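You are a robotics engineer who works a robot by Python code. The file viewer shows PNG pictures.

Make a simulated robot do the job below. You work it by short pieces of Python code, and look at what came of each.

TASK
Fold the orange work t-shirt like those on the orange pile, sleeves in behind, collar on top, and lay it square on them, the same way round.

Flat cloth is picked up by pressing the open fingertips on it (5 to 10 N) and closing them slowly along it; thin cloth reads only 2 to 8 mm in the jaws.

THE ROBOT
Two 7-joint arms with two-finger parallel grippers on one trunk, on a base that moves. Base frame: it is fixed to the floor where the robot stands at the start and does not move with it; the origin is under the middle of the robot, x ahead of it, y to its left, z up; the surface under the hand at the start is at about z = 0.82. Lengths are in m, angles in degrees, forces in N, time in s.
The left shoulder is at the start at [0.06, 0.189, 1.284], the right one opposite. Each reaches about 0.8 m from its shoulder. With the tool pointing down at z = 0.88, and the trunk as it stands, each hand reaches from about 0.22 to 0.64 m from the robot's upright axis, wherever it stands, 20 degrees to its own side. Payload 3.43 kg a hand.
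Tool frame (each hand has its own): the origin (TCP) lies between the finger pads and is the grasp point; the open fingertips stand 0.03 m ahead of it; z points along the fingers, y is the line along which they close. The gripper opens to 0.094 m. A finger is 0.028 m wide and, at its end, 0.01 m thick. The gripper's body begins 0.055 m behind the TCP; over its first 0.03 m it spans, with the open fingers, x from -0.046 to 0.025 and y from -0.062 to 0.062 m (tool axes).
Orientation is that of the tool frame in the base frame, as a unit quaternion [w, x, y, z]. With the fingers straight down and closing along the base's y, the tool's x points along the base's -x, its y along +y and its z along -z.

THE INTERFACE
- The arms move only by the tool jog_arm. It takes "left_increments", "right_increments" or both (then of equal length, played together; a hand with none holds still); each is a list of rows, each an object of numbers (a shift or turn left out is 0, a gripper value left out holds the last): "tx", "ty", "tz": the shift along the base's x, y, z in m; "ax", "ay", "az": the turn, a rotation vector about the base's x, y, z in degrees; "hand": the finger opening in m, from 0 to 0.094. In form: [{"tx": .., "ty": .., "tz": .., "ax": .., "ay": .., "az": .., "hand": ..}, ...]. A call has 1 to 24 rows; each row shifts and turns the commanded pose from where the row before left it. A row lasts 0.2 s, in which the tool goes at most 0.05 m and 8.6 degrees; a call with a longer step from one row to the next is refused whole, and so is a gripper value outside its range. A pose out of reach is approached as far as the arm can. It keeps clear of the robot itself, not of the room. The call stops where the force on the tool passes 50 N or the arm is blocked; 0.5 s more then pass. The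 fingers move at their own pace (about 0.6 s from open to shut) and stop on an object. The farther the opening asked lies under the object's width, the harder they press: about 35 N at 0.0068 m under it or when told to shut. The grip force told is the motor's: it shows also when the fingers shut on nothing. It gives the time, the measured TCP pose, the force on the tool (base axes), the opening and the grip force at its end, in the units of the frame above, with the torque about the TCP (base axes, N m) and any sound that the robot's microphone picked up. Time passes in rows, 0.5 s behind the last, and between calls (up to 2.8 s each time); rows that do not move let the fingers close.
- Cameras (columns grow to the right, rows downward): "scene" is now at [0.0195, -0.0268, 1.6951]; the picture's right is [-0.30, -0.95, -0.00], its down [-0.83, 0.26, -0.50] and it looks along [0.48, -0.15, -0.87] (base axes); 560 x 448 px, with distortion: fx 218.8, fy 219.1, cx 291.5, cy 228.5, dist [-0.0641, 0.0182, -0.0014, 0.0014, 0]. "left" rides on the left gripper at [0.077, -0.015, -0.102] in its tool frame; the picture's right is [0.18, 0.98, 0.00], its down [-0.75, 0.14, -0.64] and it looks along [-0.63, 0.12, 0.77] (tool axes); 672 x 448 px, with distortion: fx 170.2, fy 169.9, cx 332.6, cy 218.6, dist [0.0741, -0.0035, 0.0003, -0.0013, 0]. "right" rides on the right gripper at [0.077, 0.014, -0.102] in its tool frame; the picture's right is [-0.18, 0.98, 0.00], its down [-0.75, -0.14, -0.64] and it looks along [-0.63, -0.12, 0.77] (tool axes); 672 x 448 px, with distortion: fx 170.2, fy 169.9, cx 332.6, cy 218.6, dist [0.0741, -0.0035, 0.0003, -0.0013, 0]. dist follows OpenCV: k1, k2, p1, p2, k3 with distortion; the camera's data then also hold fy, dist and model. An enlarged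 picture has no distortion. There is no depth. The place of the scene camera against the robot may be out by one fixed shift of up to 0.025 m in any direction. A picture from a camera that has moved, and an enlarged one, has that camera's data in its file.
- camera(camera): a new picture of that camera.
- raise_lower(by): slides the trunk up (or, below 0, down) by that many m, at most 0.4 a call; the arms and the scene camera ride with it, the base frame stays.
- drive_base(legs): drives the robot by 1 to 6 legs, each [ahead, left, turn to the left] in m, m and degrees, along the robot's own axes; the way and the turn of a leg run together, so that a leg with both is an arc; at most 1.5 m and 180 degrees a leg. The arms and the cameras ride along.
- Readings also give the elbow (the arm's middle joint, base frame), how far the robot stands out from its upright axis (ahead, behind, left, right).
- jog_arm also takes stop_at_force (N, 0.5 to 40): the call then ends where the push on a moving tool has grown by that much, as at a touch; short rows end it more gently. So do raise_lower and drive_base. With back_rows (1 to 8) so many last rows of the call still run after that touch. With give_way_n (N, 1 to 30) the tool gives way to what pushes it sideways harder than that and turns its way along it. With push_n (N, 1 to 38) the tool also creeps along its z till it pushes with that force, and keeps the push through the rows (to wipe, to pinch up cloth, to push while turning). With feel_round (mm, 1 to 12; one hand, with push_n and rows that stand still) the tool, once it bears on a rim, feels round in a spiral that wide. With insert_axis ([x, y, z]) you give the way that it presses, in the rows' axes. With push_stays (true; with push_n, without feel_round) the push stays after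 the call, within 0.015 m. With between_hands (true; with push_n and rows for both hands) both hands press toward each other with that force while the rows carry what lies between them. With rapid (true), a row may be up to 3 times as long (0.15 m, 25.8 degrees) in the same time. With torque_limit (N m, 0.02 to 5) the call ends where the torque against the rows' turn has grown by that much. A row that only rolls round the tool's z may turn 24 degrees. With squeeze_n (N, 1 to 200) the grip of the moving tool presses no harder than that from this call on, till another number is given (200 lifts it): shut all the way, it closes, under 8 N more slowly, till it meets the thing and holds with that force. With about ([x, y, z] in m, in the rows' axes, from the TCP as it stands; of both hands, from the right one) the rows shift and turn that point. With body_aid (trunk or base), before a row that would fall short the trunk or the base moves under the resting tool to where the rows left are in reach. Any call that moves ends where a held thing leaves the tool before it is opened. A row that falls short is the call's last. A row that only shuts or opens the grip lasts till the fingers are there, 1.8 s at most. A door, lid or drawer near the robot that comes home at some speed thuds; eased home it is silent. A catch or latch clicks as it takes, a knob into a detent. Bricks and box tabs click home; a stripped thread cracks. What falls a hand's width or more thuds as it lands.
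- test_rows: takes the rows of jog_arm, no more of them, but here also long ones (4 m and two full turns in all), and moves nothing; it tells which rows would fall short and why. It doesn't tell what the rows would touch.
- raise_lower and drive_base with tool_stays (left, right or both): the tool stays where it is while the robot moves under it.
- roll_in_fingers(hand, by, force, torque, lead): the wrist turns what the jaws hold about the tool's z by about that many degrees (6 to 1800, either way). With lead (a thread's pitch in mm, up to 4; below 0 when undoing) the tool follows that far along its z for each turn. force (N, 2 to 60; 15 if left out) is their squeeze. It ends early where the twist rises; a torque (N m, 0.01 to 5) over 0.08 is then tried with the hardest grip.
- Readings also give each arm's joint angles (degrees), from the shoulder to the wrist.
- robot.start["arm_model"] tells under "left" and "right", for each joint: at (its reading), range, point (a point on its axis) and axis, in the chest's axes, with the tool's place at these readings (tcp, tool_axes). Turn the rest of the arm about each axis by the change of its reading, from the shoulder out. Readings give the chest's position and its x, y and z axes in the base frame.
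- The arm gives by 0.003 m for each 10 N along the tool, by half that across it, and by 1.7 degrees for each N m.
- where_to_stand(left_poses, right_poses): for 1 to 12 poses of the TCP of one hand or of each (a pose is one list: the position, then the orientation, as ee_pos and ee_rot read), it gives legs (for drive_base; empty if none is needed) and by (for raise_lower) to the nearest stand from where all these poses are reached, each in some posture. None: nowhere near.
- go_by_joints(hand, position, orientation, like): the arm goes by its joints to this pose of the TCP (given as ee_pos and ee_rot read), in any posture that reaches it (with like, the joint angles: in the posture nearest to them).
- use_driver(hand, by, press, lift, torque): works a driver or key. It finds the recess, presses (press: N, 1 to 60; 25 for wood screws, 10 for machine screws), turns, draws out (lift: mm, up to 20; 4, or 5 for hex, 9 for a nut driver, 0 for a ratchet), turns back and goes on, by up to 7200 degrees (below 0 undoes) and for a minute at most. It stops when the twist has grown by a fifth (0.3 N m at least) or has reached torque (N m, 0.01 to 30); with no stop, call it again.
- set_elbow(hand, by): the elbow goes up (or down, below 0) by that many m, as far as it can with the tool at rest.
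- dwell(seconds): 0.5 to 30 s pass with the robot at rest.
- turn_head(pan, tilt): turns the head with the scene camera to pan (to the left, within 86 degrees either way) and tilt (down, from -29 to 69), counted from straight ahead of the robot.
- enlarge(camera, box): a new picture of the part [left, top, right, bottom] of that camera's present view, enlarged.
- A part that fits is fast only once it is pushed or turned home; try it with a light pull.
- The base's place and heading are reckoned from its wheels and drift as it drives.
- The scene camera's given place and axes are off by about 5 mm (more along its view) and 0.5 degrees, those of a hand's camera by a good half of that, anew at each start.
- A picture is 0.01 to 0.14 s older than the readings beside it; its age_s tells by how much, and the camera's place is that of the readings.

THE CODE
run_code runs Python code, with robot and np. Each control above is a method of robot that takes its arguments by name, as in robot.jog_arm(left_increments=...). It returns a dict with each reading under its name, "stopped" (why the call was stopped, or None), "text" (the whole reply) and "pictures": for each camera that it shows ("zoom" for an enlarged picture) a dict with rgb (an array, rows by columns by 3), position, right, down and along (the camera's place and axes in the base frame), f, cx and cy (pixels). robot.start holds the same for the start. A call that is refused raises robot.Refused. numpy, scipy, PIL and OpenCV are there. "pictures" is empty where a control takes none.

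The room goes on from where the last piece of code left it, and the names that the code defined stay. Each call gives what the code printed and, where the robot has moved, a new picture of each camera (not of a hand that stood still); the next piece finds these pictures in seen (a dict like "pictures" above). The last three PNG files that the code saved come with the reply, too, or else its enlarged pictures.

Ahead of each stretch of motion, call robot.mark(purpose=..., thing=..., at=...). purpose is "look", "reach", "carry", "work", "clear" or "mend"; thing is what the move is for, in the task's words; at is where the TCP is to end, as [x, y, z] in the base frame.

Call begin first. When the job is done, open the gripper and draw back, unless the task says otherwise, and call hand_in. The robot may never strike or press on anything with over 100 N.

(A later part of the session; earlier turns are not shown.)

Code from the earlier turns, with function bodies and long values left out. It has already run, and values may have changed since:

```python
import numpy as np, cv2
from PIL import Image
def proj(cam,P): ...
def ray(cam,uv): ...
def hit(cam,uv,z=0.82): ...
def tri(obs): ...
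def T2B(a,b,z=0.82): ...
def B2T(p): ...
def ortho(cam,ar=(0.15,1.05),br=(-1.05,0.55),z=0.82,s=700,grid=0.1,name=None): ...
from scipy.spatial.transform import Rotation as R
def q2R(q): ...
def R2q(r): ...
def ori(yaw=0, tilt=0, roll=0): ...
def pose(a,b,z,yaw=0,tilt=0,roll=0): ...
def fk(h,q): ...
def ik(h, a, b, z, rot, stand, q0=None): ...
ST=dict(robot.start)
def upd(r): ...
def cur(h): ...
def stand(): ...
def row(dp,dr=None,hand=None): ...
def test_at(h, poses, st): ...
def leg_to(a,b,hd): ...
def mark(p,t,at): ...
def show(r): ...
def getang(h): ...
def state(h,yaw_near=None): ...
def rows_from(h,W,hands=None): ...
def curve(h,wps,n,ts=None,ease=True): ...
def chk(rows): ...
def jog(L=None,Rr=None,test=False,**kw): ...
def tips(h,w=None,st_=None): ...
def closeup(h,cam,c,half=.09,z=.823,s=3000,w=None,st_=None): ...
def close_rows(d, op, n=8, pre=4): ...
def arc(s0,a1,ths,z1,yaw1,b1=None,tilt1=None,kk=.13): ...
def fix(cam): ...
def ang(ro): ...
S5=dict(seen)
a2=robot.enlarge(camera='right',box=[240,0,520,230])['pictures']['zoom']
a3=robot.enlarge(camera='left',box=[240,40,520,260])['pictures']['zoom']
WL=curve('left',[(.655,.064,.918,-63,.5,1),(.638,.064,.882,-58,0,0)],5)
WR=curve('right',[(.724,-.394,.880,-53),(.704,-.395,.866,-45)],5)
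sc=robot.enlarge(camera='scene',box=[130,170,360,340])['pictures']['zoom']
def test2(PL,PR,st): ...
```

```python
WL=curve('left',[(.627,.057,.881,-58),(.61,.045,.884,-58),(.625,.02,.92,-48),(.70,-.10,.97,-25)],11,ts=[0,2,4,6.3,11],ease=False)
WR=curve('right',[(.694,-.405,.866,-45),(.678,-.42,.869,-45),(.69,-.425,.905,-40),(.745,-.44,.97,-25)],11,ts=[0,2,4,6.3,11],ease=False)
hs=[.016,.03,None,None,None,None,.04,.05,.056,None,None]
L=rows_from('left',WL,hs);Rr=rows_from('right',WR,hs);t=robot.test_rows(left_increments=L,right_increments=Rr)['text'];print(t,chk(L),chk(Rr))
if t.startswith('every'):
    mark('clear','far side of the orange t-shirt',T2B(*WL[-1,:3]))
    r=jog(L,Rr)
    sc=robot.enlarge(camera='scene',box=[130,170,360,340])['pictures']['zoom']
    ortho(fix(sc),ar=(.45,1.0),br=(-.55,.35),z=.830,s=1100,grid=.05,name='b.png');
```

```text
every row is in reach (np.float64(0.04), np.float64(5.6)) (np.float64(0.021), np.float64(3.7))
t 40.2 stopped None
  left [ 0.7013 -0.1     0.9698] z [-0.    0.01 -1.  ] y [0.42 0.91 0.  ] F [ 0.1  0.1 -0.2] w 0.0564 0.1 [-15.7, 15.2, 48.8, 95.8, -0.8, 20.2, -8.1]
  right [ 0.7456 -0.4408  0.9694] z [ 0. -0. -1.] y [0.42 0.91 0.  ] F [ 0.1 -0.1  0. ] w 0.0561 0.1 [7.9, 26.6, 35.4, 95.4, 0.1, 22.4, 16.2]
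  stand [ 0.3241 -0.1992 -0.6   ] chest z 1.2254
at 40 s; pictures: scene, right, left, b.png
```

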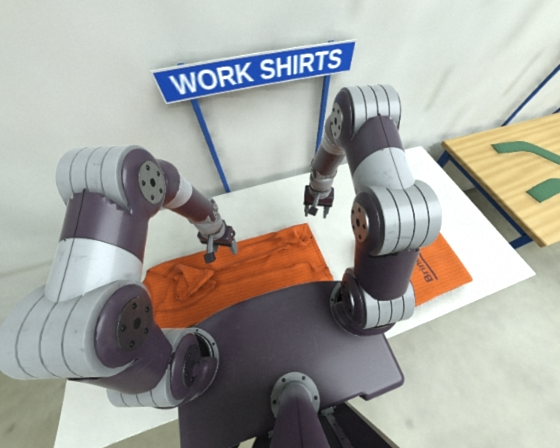

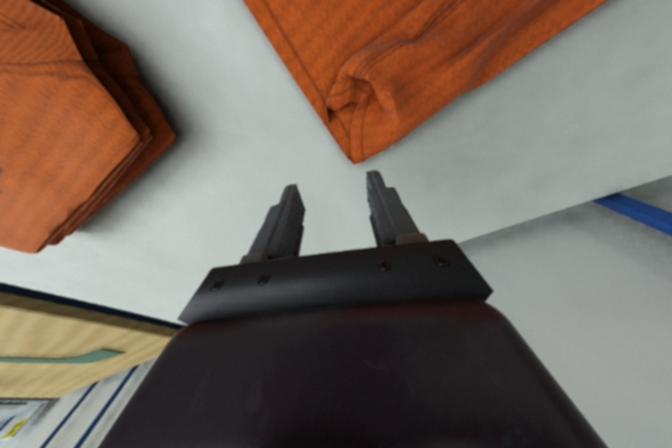

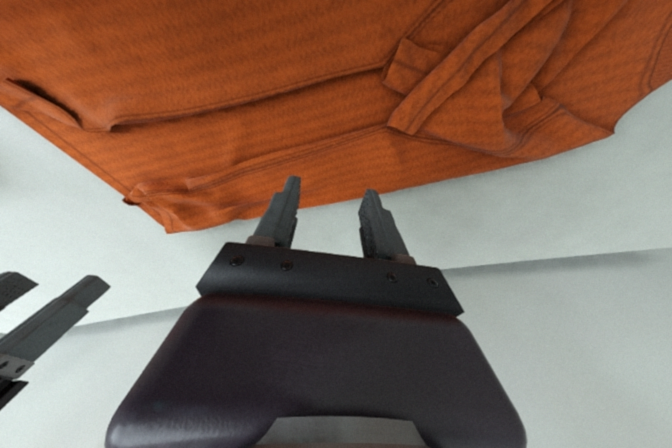

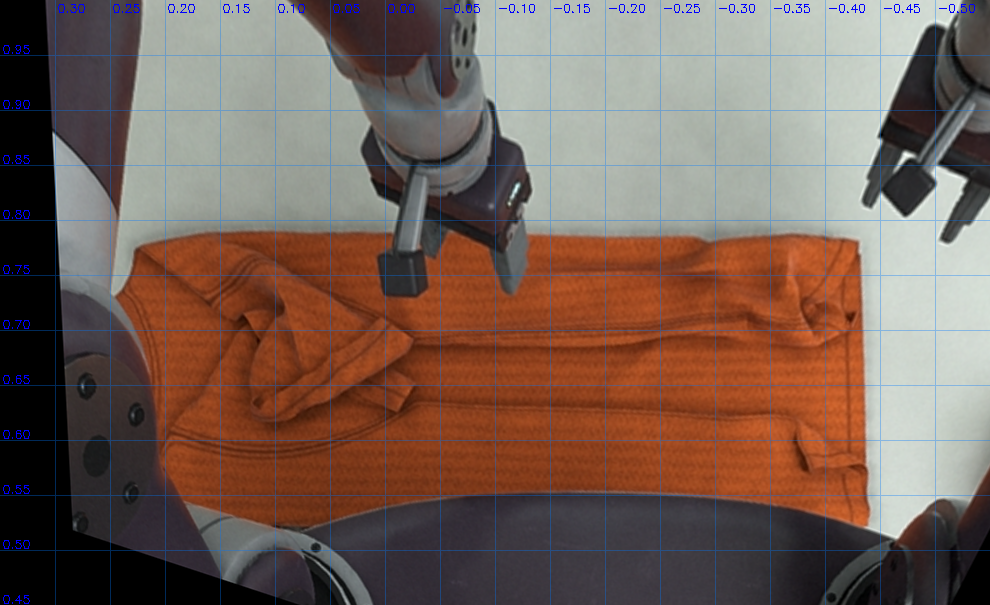

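```python
S6=dict(seen)
a1=robot.enlarge(camera='scene',box=[135,245,245,325])['pictures']['zoom']
a2=robot.enlarge(camera='left',box=[360,0,640,180])['pictures']['zoom']
a3=robot.enlarge(camera='right',box=[280,0,500,170])['pictures']['zoom']
Image.fromarray(a1['rgb']).resize((1120,int(1120*a1['rgb'].shape[0]/a1['rgb'].shape[1])),Image.BICUBIC).save('a.png')
Image.fromarray(a2['rgb']).resize((1008,672),Image.BICUBIC).save('b.png');Image.fromarray(a3['rgb']).save('c.png')
```

```text
at 40 s; pictures: a.png, b.png, c.png
```

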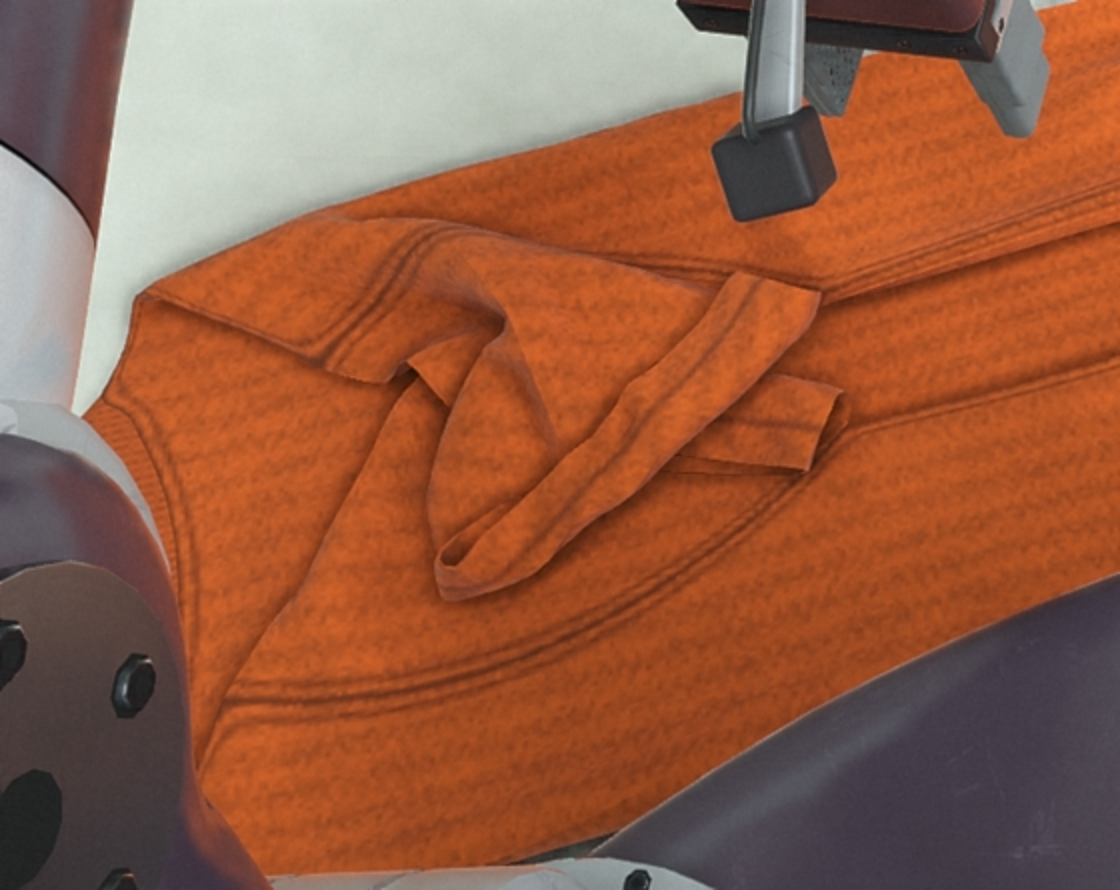

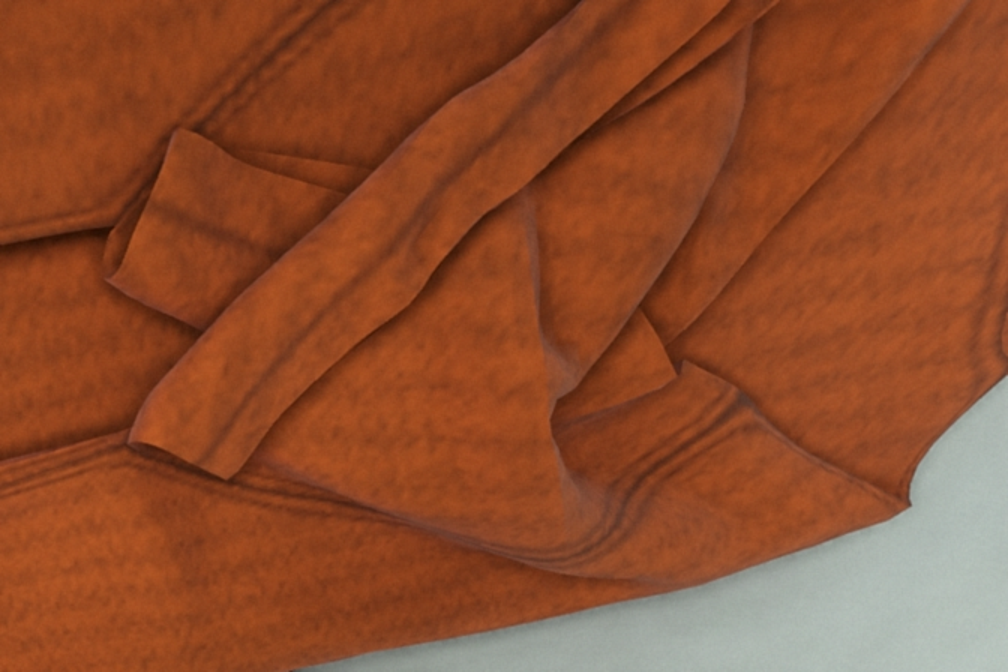

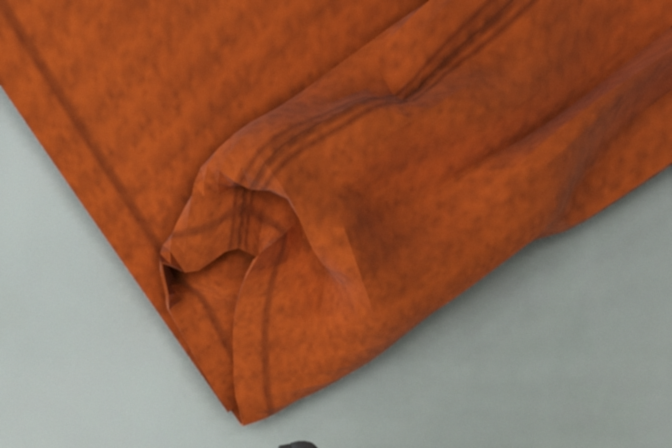

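```python
for s_,l_ in[((822,293),(130,440)),((738,270),(230,478)),((500,320),(555,405)),((135,297),(910,505)),((838,390),(110,283))]:
    print(B2T(tri([(fix(a1),np.array(s_)/2),(a2,np.array(l_)/1.5)])))
mark('reach','hem of the orange t-shirt',T2B(.76,-.40,.855))
r=upd(robot.drive_base(legs=[leg_to(0.26,-0.38,25)]));show(r)
sc=robot.enlarge(camera='scene',box=[110,150,380,330])['pictures']['zoom']
ortho(fix(sc),ar=(.3,1.0),br=(-.7,.35),z=.830,s=1000,grid=.05,name='b.png');
```

```text
[ 0.6931 -0.0255  0.8253]
[0.71   0.0031 0.8326]
[0.7063 0.0827 0.8552]
[0.7765 0.2284 0.8281]
[ 0.6497 -0.0289  0.8327]
t 42.4 stopped None
  left [ 0.5583 -0.1301  0.9701] z [-0.    0.01 -1.  ] y [-0.01  1.    0.01] F [ 0.1  0.3 -0.5] w 0.0564 0.0 [-15.7, 15.1, 48.8, 95.8, -0.9, 20.2, -8.1]
  right [ 0.7472 -0.4174  0.9698] z [ 0.  0. -1.] y [-0.02  1.    0.  ] F [-0.2 -0.2 -0.1] w 0.0561 0.1 [7.9, 26.5, 35.4, 95.5, 0.1, 22.4, 16.2]
  stand [ 0.2587 -0.3808 25.4   ] chest z 1.2254
at 42 s; pictures: scene, right, left, b.png
```

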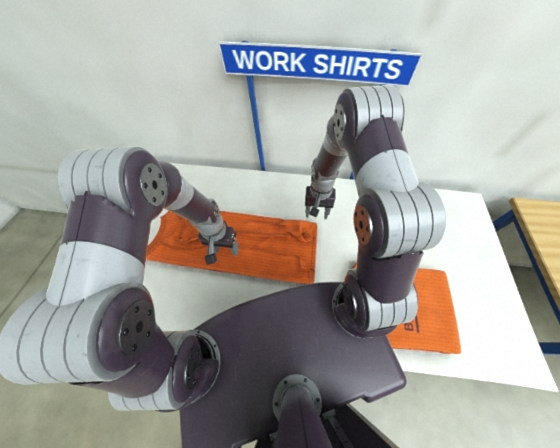

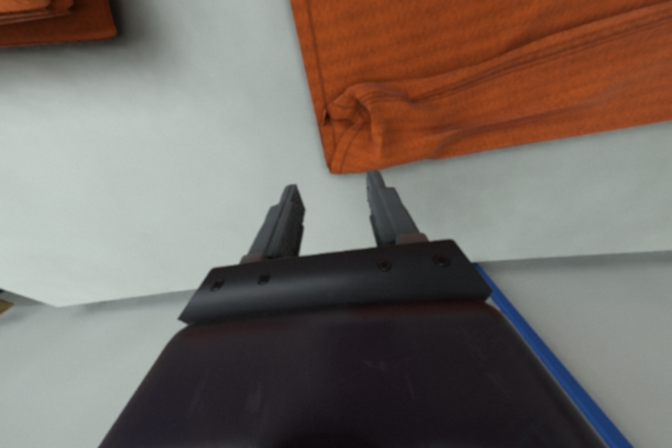

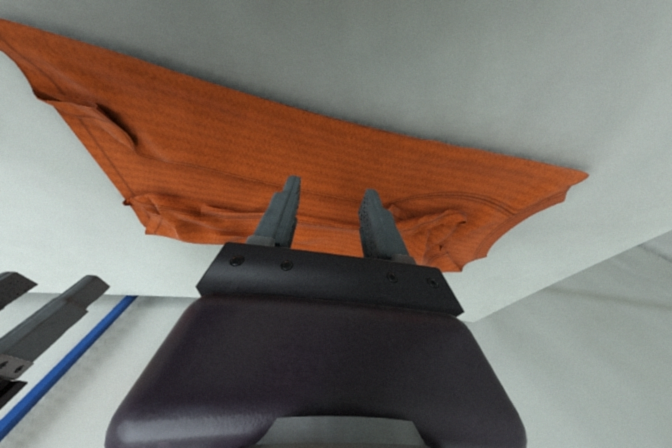

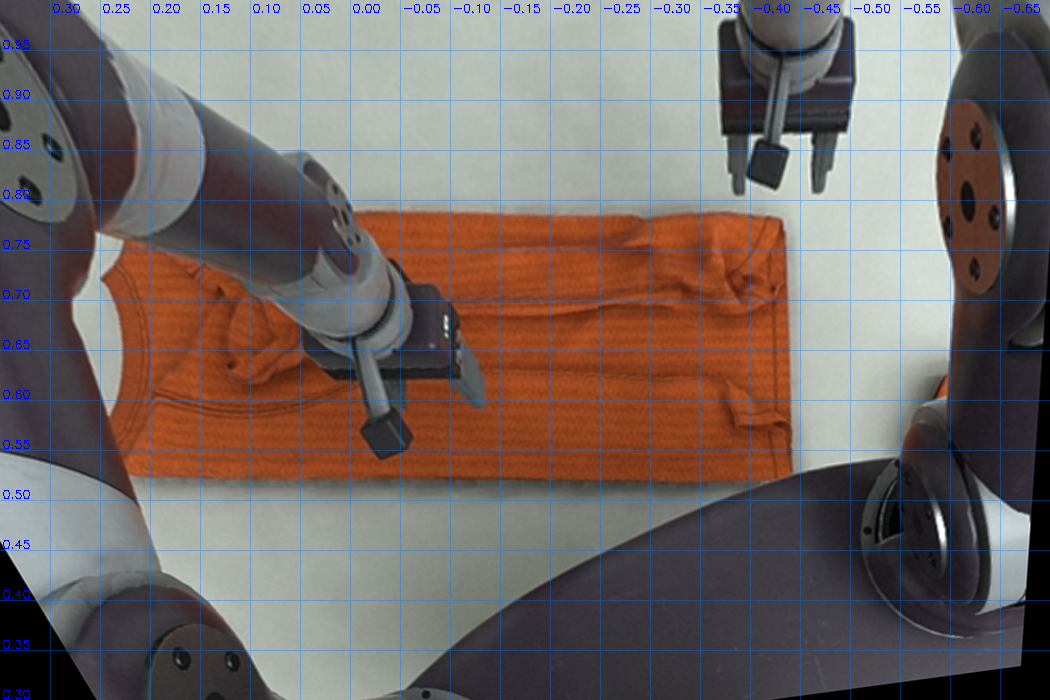

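```python
print(B2T(hit(seen['right'],(332,174),.826)),B2T(hit(seen['right'],(291,0),.824)),B2T(hit(seen['left'],(0,19),.828)),B2T(hit(seen['left'],(589,175),.828)),B2T(hit(seen['left'],(565,200),.824)),B2T(hit(seen['left'],(486,256),.824)))
OP=.056
WL=curve('left',[(.545,-.40,.885,0)],9);WR=curve('right',[(.758,-.398,.885,0)],9)
L=rows_from('left',WL);Rr=rows_from('right',WR);t=robot.test_rows(left_increments=L,right_increments=Rr)['text'];print(t,chk(L),chk(Rr))
if t.startswith('every'):
    r=jog(L,Rr)
    cl=robot.enlarge(camera='left',box=[220,90,450,260])['pictures']['zoom']
    cr=robot.enlarge(camera='right',box=[220,90,450,260])['pictures']['zoom']
    Image.fromarray(np.hstack([closeup('left',cl,(.55,-.40),z=.827),closeup('right',cr,(.75,-.40),z=.827)])).save('a.png')
```

```text
[ 0.7836 -0.4242  0.826 ] [ 0.6223 -0.433   0.824 ] [ 0.5198 -0.4221  0.828 ] [0.5335 0.2341 0.828 ] [0.5751 0.2539 0.824 ] [0.7252 0.2483 0.824 ]
every row is in reach (np.float64(0.039), np.float64(0.1)) (np.float64(0.012), np.float64(0.2))
t 45.2 stopped None
  left [ 0.5458 -0.3989  0.885 ] z [-0. -0. -1.] y [-0.01  1.   -0.  ] F [ 0.1  0.3 -0.3] w 0.0564 0.0 [-60.0, 36.5, 47.3, 77.8, 0.6, 18.5, 34.3]
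  right [ 0.7575 -0.3971  0.8843] z [ 0.  0. -1.] y [-0.  1.  0.] F [0.2 0.1 0.2] w 0.0561 0.0 [5.5, 42.0, 37.0, 84.2, -0.1, 16.6, 19.9]
  stand [ 0.2587 -0.3808 25.4   ] chest z 1.2253
at 45 s; pictures: scene, right, left, a.png
```

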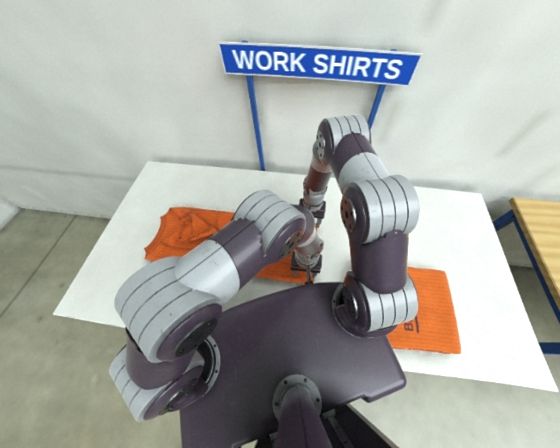

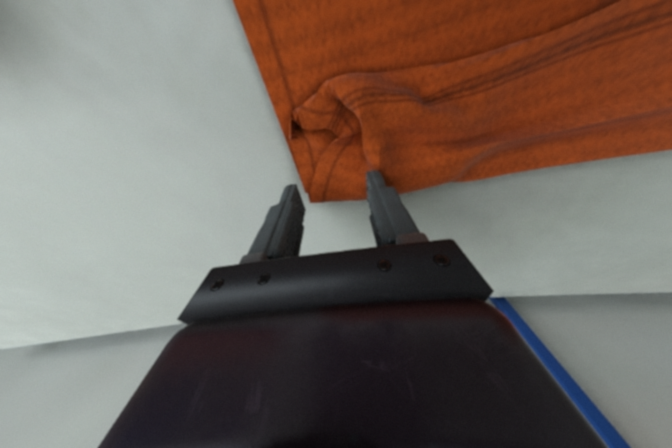

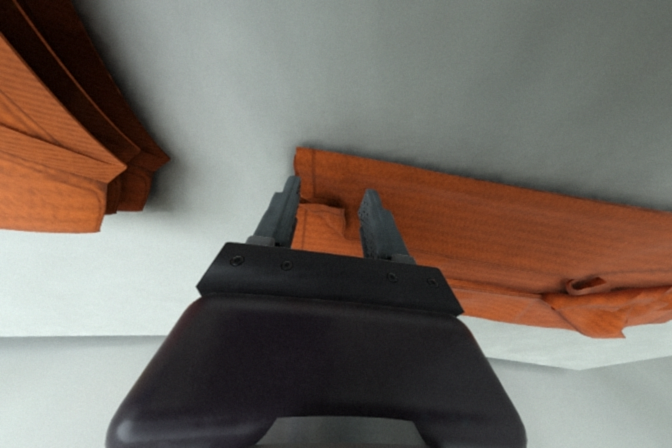

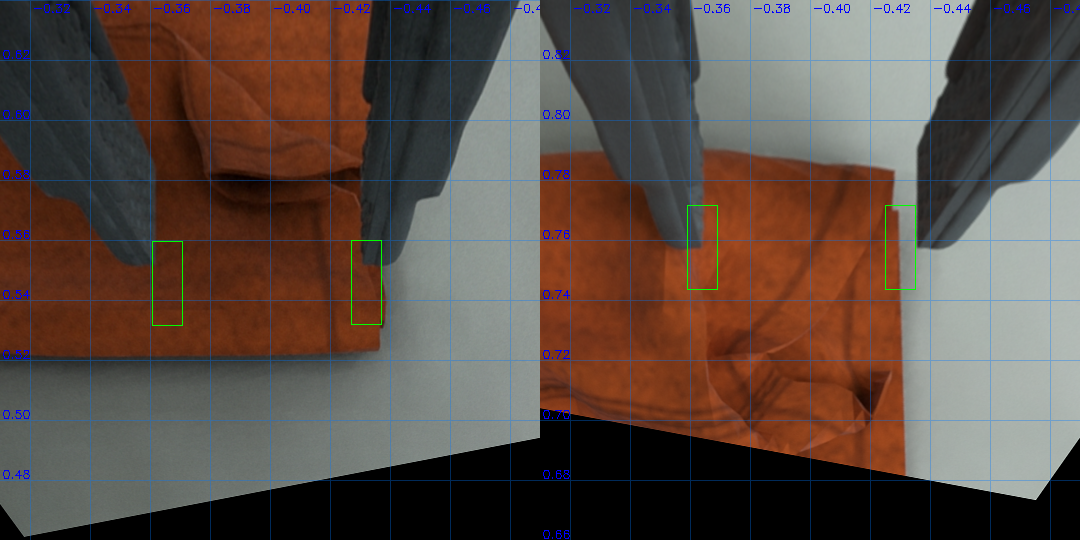

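```python
gL=np.array([.543,-.393]);gR=np.array([.763,-.386])
r=jog(rows_from('left',curve('left',[(*gL,.864,0)],3)),rows_from('right',curve('right',[(*gR,.862,0)],3)))
r=jog(close_rows((0,1),OP,n=9,pre=8),close_rows((0,1),OP,n=9,pre=8),push_n=9)
cl=robot.enlarge(camera='left',box=[240,110,440,260])['pictures']['zoom']
cr=robot.enlarge(camera='right',box=[240,110,440,260])['pictures']['zoom']
```

```text
t 46.2 stopped None
  left [ 0.543  -0.3933  0.8642] z [ 0.  0. -1.] y [0. 1. 0.] F [ 0.   0.  -0.1] w 0.0564 0.2 [-59.8, 39.2, 48.4, 76.5, -0.5, 15.7, 34.6]
  right [ 0.763  -0.3864  0.862 ] z [-0. -0. -1.] y [-0.  1. -0.] F [-0.1 -0.1  0.2] w 0.0561 0.0 [4.3, 47.1, 36.3, 79.9, -0.2, 16.6, 21.2]
  stand [ 0.2588 -0.3808 25.4   ] chest z 1.2258
t 50.4 stopped None
  left [ 0.5433 -0.3695  0.8557] z [ 0.01 -0.   -1.  ] y [ 0.01  1.   -0.  ] F [ 0.6 -1.2 10.7] w 0.0076 15.0 [-56.4, 39.2, 49.9, 77.8, -0.2, 12.4, 30.7]
  right [ 0.7628 -0.3606  0.8532] z [-0.  0. -1.] y [0. 1. 0.] F [-0.4 -1.8  7.9] w 0.0079 14.4 [0.9, 50.4, 35.0, 76.6, 0.5, 18.1, 24.1]
  stand [ 0.2587 -0.3808 25.4   ] chest z 1.2258
at 50 s; pictures: scene, right, left, 110_zoom.png, 111_zoom.png
```

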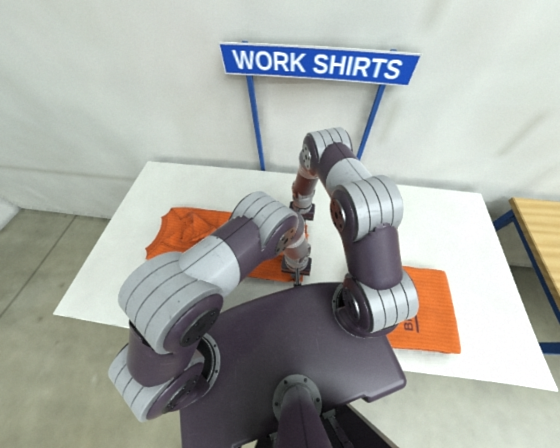

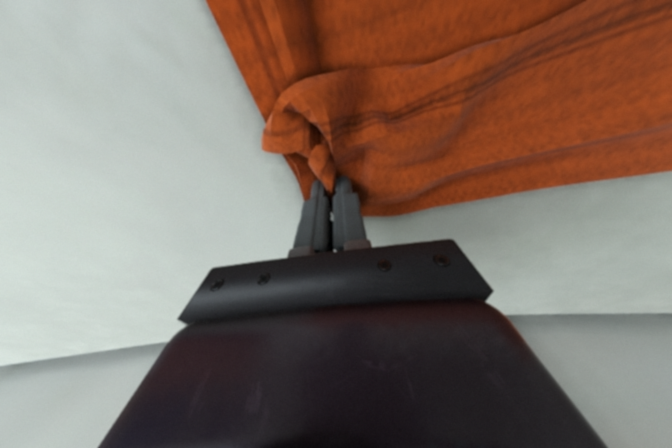

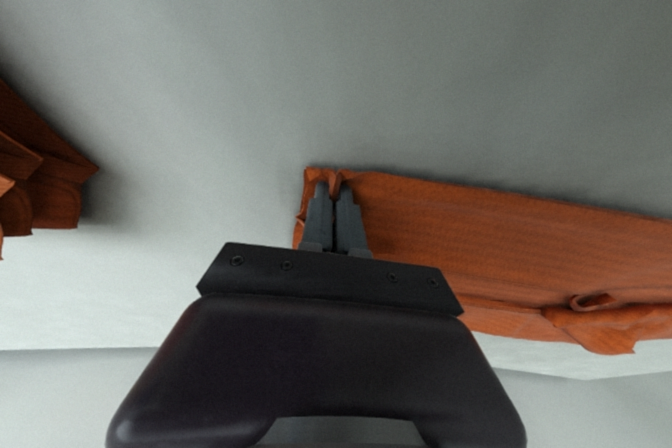

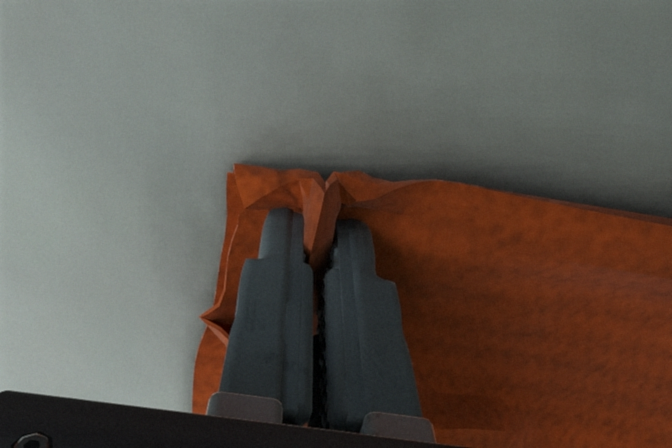

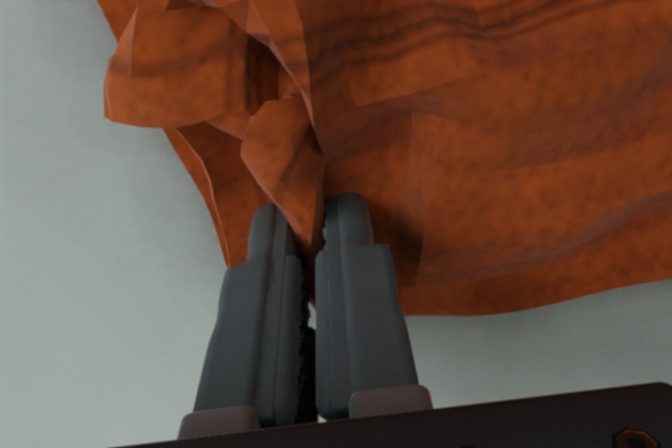

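```python
sL=state('left');sR=state('right')
def up(s): return [(s[0],s[1]+.012,s[2]+.04,0),(s[0],s[1]+.055,s[2]+.125,0),(s[0],s[1]+.115,s[2]+.19,0)]
WL=curve('left',up(sL),9);WR=curve('right',up(sR),9)
WL2=np.vstack([WL,[[sL[0],sL[1]+.19,sL[2]+.12,0,0,0],[sL[0],sL[1]+.245,sL[2]+.03,0,0,0]]]);WR2=np.vstack([WR,[[sR[0],sR[1]+.19,sR[2]+.12,0,0,0],[sR[0],sR[1]+.24,sR[2]+.03,0,0,0]]])
t=robot.test_rows(left_increments=rows_from('left',WL2),right_increments=rows_from('right',WR2))['text'];print(t)
if t.startswith('every'):
    mark('work','fold the hem of the orange t-shirt up to the shoulders',T2B(.763,.145,.885))
    r=jog(rows_from('left',WL),rows_from('right',WR))
```

```text
every row is in reach
t 52.8 stopped None
  left [ 0.5422 -0.2524  1.0422] z [-0.01  0.01 -1.  ] y [-0.    1.    0.01] F [ 0.4  0.  -0.7] w 0.0076 14.3 [-38.1, 3.9, 43.2, 103.5, -0.6, 30.0, 13.3]
  right [ 0.7625 -0.2454  1.0395] z [ 0.   -0.01 -1.  ] y [ 0.    1.   -0.01] F [-0.3 -0.2 -0.4] w 0.0079 13.7 [-12.6, 34.6, 22.9, 77.6, -0.6, 44.8, 38.5]
  stand [ 0.2587 -0.3808 25.4   ] chest z 1.2254
at 53 s; pictures: scene, right, left
```

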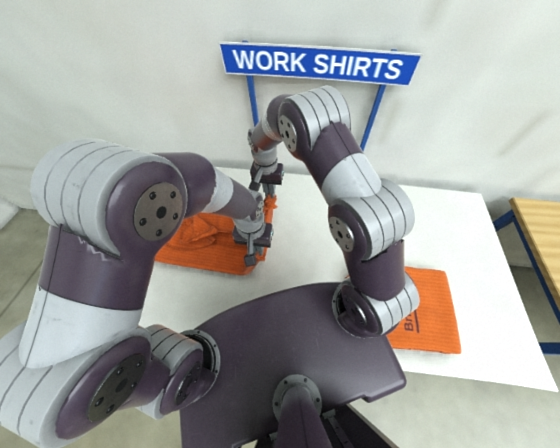

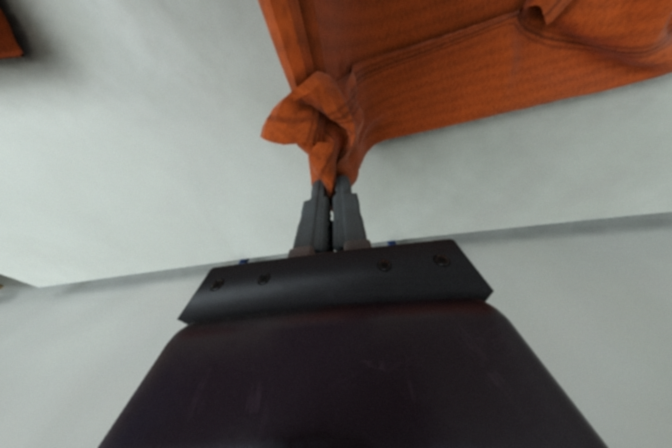

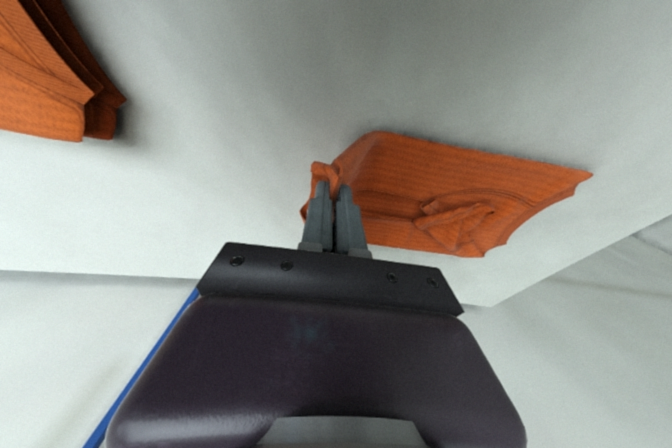

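```python
s=stand()
r=upd(robot.drive_base(legs=[leg_to(s[0],s[1]+.29,s[2])]));show(r)
S7=dict(r['pictures'])
cl=robot.camera(camera='left')['pictures']['left'];cr=robot.camera(camera='right')['pictures']['right']
sc=robot.enlarge(camera='scene',box=[170,170,400,320])['pictures']['zoom']
ortho(fix(sc),ar=(.42,.9),br=(-.25,.35),z=.828,s=1400,grid=.05,name='a.png');
ortho(cl,ar=(.42,.9),br=(-.25,.35),z=.826,s=1400,grid=.05,name='b.png');
ortho(cr,ar=(.42,.9),br=(-.25,.35),z=.826,s=1400,grid=.05,name='c.png');
```

```text
t 55.6 stopped None
  left [0.5442 0.039  1.0419] z [-0.01  0.01 -1.  ] y [0.   1.   0.01] F [ 0.2  0.5 -0.8] w 0.0076 14.7 [-38.1, 4.0, 43.2, 103.4, -0.6, 30.1, 13.4]
  right [0.7643 0.0463 1.0393] z [ 0.   -0.01 -1.  ] y [ 0.    1.   -0.01] F [-0.4 -0.1 -0.3] w 0.0079 13.5 [-12.6, 34.6, 22.9, 77.6, -0.6, 44.8, 38.5]
  stand [ 0.2634 -0.0879 25.5   ] chest z 1.2257
at 56 s; pictures: scene, right, left, a.png, b.png, c.png
```

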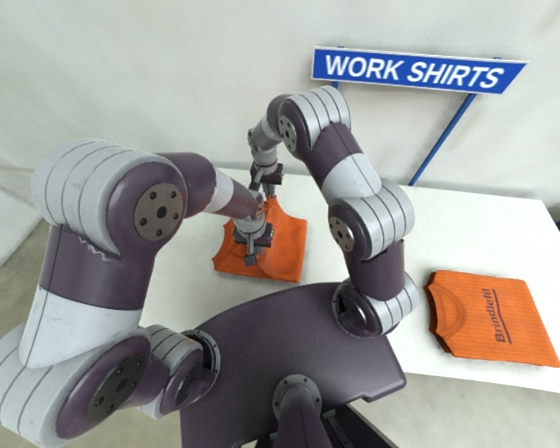

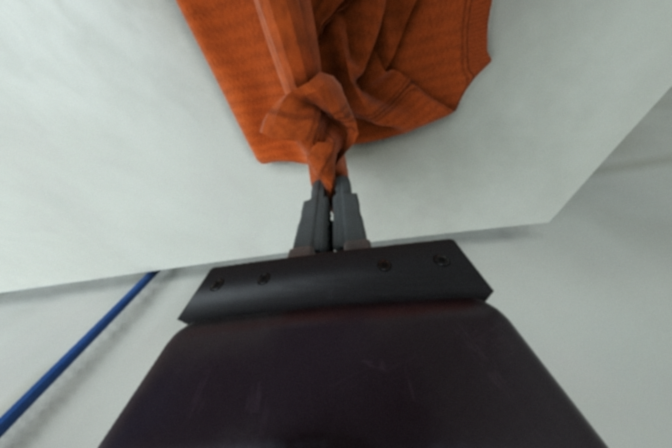

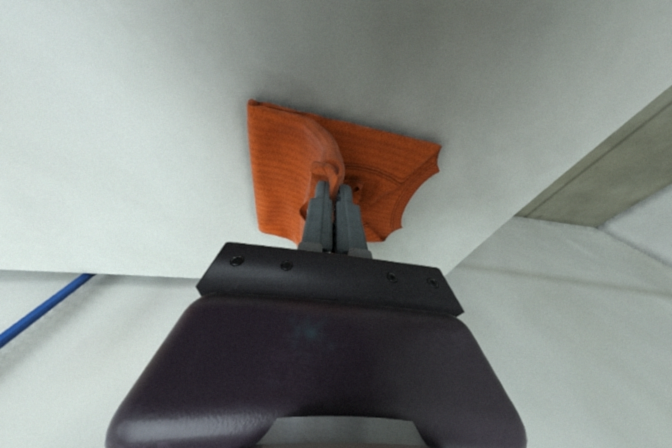

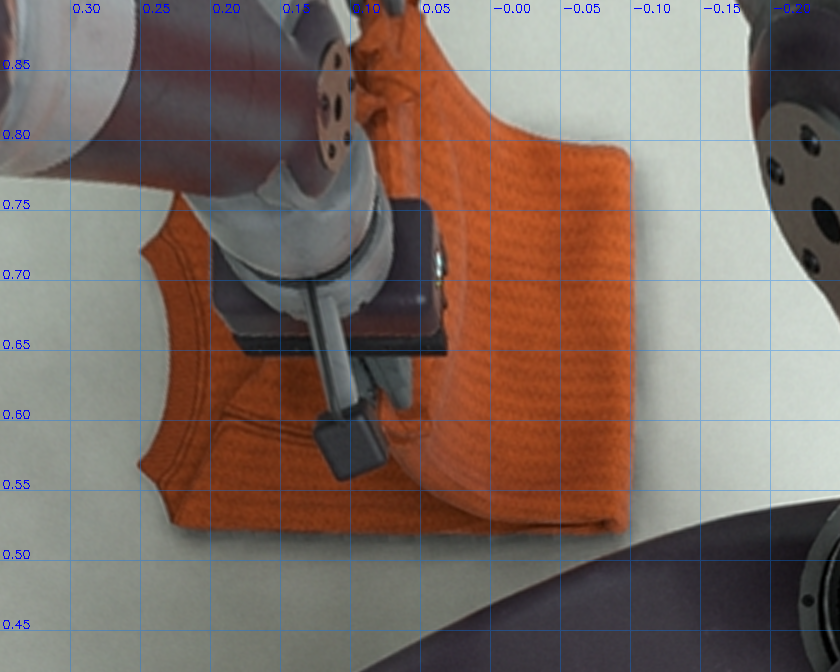

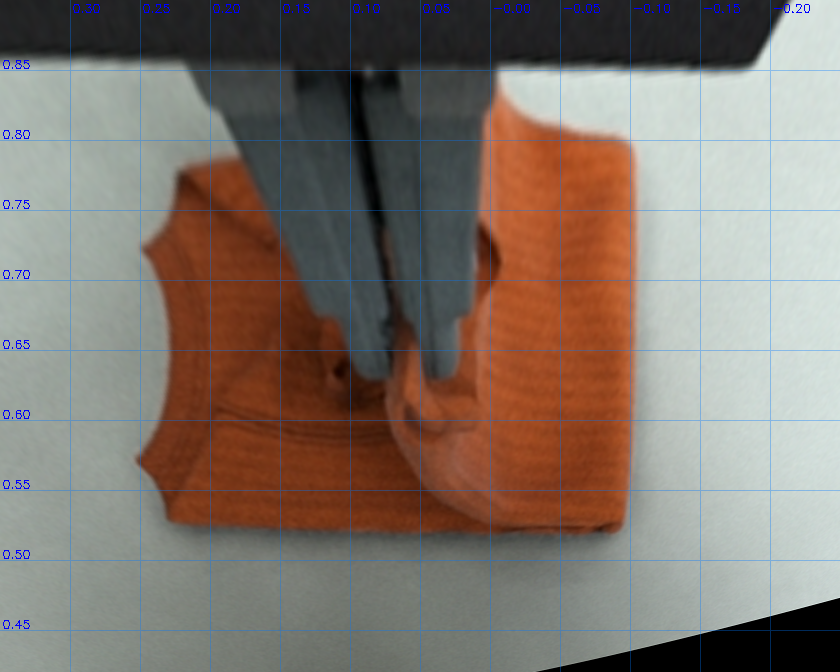

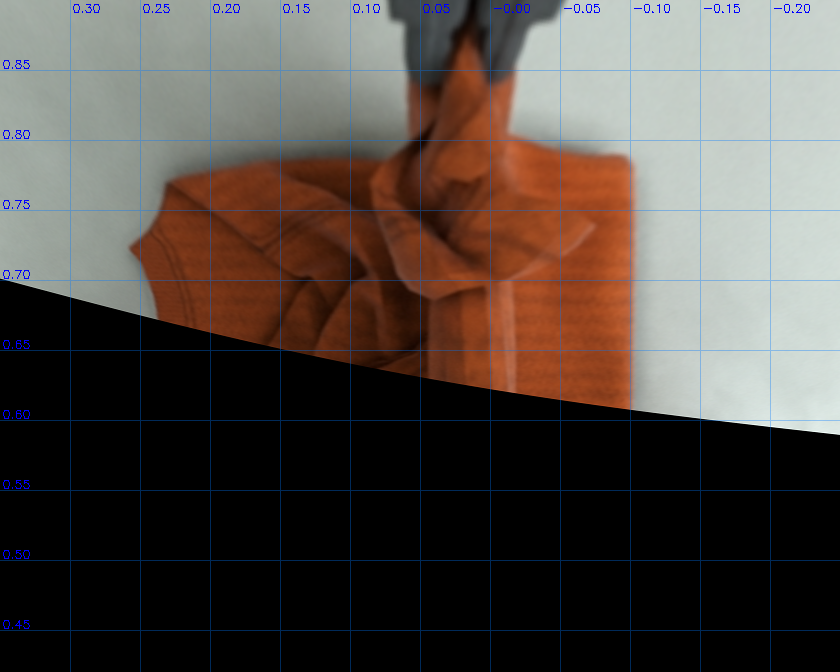

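```python
pz=robot.enlarge(camera='scene',box=[410,250,560,385])['pictures']['zoom']
ortho(fix(pz),ar=(.25,.72),br=(-1.02,-.48),z=.865,s=1400,grid=.05,name='a.png')
WL=curve('left',[(.543,.095,.975,0),(.543,.143,.884,0)],8);WR=curve('right',[(.762,.095,.975,0),(.762,.138,.888,0)],8)
L=rows_from('left',WL);Rr=rows_from('right',WR);t=robot.test_rows(left_increments=L,right_increments=Rr)['text'];print(t,chk(L),chk(Rr))
if t.startswith('every'):
    r=jog(L,Rr)
    sc=robot.enlarge(camera='scene',box=[170,170,400,320])['pictures']['zoom']
    ortho(fix(sc),ar=(.42,.9),br=(-.25,.35),z=.832,s=1400,grid=.05,name='b.png');
```

```text
every row is in reach (np.float64(0.029), np.float64(0.3)) (np.float64(0.027), np.float64(0.2))
t 58.5 stopped None
  left [0.5432 0.1419 0.8849] z [ 0. -0. -1.] y [-0.  1. -0.] F [-0.   0.1  0. ] w 0.0073 13.9 [-18.6, 27.4, 54.5, 90.5, 1.0, 7.3, -7.7]
  right [0.7613 0.1375 0.888 ] z [ 0.  0. -1.] y [0. 1. 0.] F [-0.1 -0.1  0.1] w 0.0079 14.0 [-20.6, 66.8, 17.9, 52.2, -0.1, 42.9, 46.2]
  stand [ 0.2634 -0.0879 25.5   ] chest z 1.2257
at 59 s; pictures: scene, right, left, a.png, b.png
```

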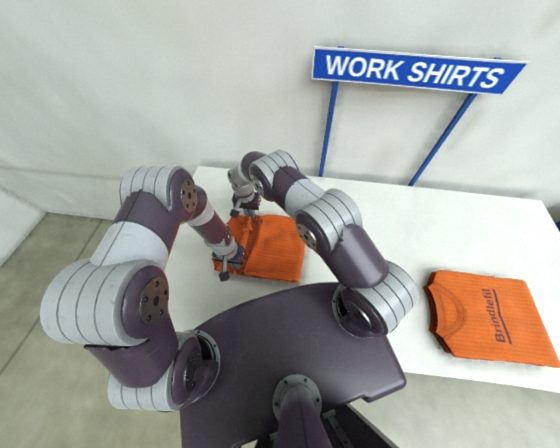

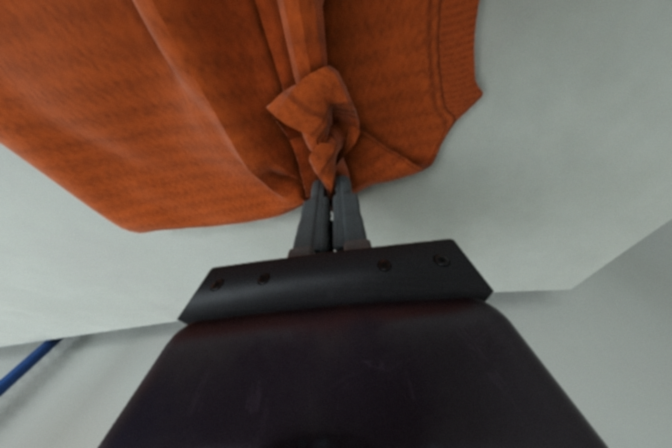

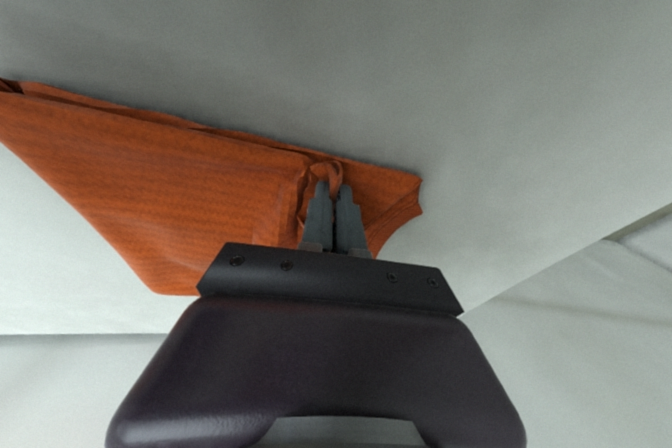

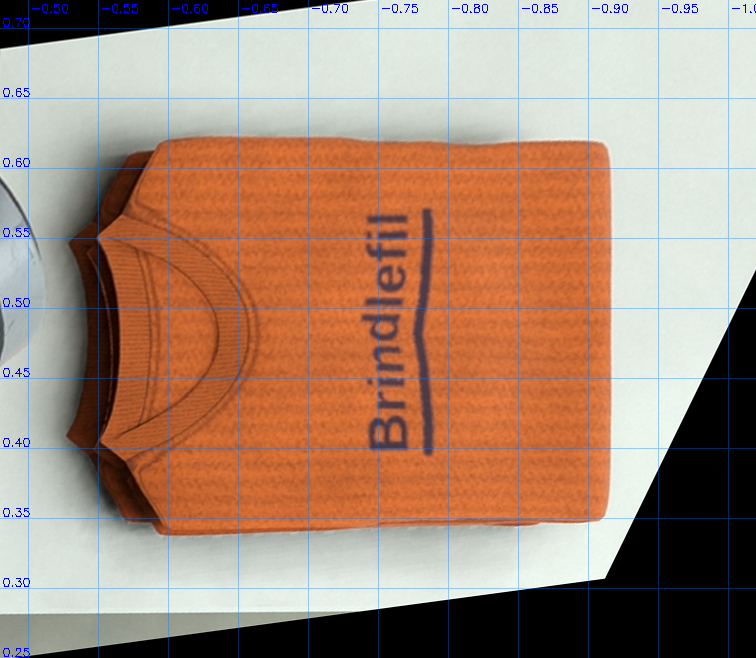

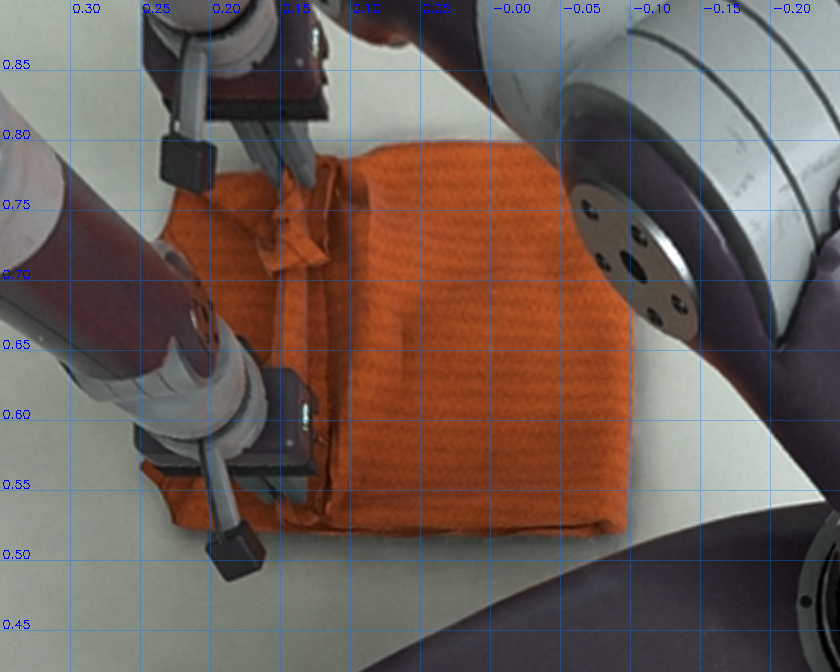

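```python
OP=.056
WL=curve('left',[(.543,.158,.885,0),(.543,.19,.888,0),(.546,.185,.935,0),(.556,.03,.945,0),(.563,-.075,.905,0,0,4)],18,ts=[0,2,4.5,7.5,13,18],ease=False)
WR=curve('right',[(.762,.154,.888,0),(.762,.178,.892,0,0,3),(.76,.165,.94,0,0,3),(.755,.03,.945,0,0,3),(.75,-.075,.905,0,0,4)],18,ts=[0,2,4.5,7.5,13,18],ease=False)
hs=[.02,.034]+[None]*7+[.045,OP]+[None]*7
L=rows_from('left',WL,hs);Rr=rows_from('right',WR,hs);t=robot.test_rows(left_increments=L,right_increments=Rr)['text'];print(t,chk(L),chk(Rr))
if t.startswith('every'):
    mark('clear','hem of the orange t-shirt',T2B(*WR[7,:3]))
    r=jog(L[:8],Rr[:8])
    mark('reach','fold edge of the orange t-shirt',T2B(*WR[-1,:3]))
    r=jog(L[8:],Rr[8:])
    sc=robot.enlarge(camera='scene',box=[170,170,400,320])['pictures']['zoom']
    ortho(fix(sc),ar=(.42,.9),br=(-.25,.35),z=.832,s=1400,grid=.05,name='b.png');
    cl=robot.enlarge(camera='left',box=[220,90,450,260])['pictures']['zoom']
    cr=robot.enlarge(camera='right',box=[220,90,450,260])['pictures']['zoom']
    Image.fromarray(np.hstack([closeup('left',cl,(.57,-.07),z=.832),closeup('right',cr,(.745,-.07),z=.832)])).save('a.png')
```

```text
every row is in reach (np.float64(0.036), np.float64(1.2)) (np.float64(0.03), np.float64(1.6))
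t 60.7 stopped None
  left [0.5471 0.1818 0.9361] z [-0.    0.01 -1.  ] y [-0.    1.    0.01] F [ 0.1  0.1 -0.5] w 0.0343 0.1 [-11.9, 20.0, 50.2, 95.5, -1.3, 14.0, -12.1]
  right [0.7598 0.1596 0.9407] z [-0.    0.05 -1.  ] y [-0.01  1.    0.05] F [ 0.2 -0.2  0.1] w 0.0337 0.0 [-21.5, 60.8, 16.9, 54.5, 3.1, 45.6, 44.4]
  stand [ 0.2634 -0.0879 25.5   ] chest z 1.2257
t 63.6 stopped None
  left [ 0.5632 -0.0764  0.9044] z [-0.    0.07 -1.  ] y [-0.    1.    0.07] F [ 0.2  0.3 -0.4] w 0.0564 0.1 [-56.6, 34.3, 45.4, 79.8, -9.1, 23.0, 39.9]
  right [ 0.7504 -0.0772  0.9046] z [-0.    0.07 -1.  ] y [-0.01  1.    0.07] F [0.2 0.1 0.2] w 0.0564 0.0 [2.8, 37.4, 39.0, 84.8, 12.4, 17.6, 10.3]
  stand [ 0.2634 -0.0879 25.5   ] chest z 1.2257
at 64 s; pictures: scene, right, left, b.png, a.png
```

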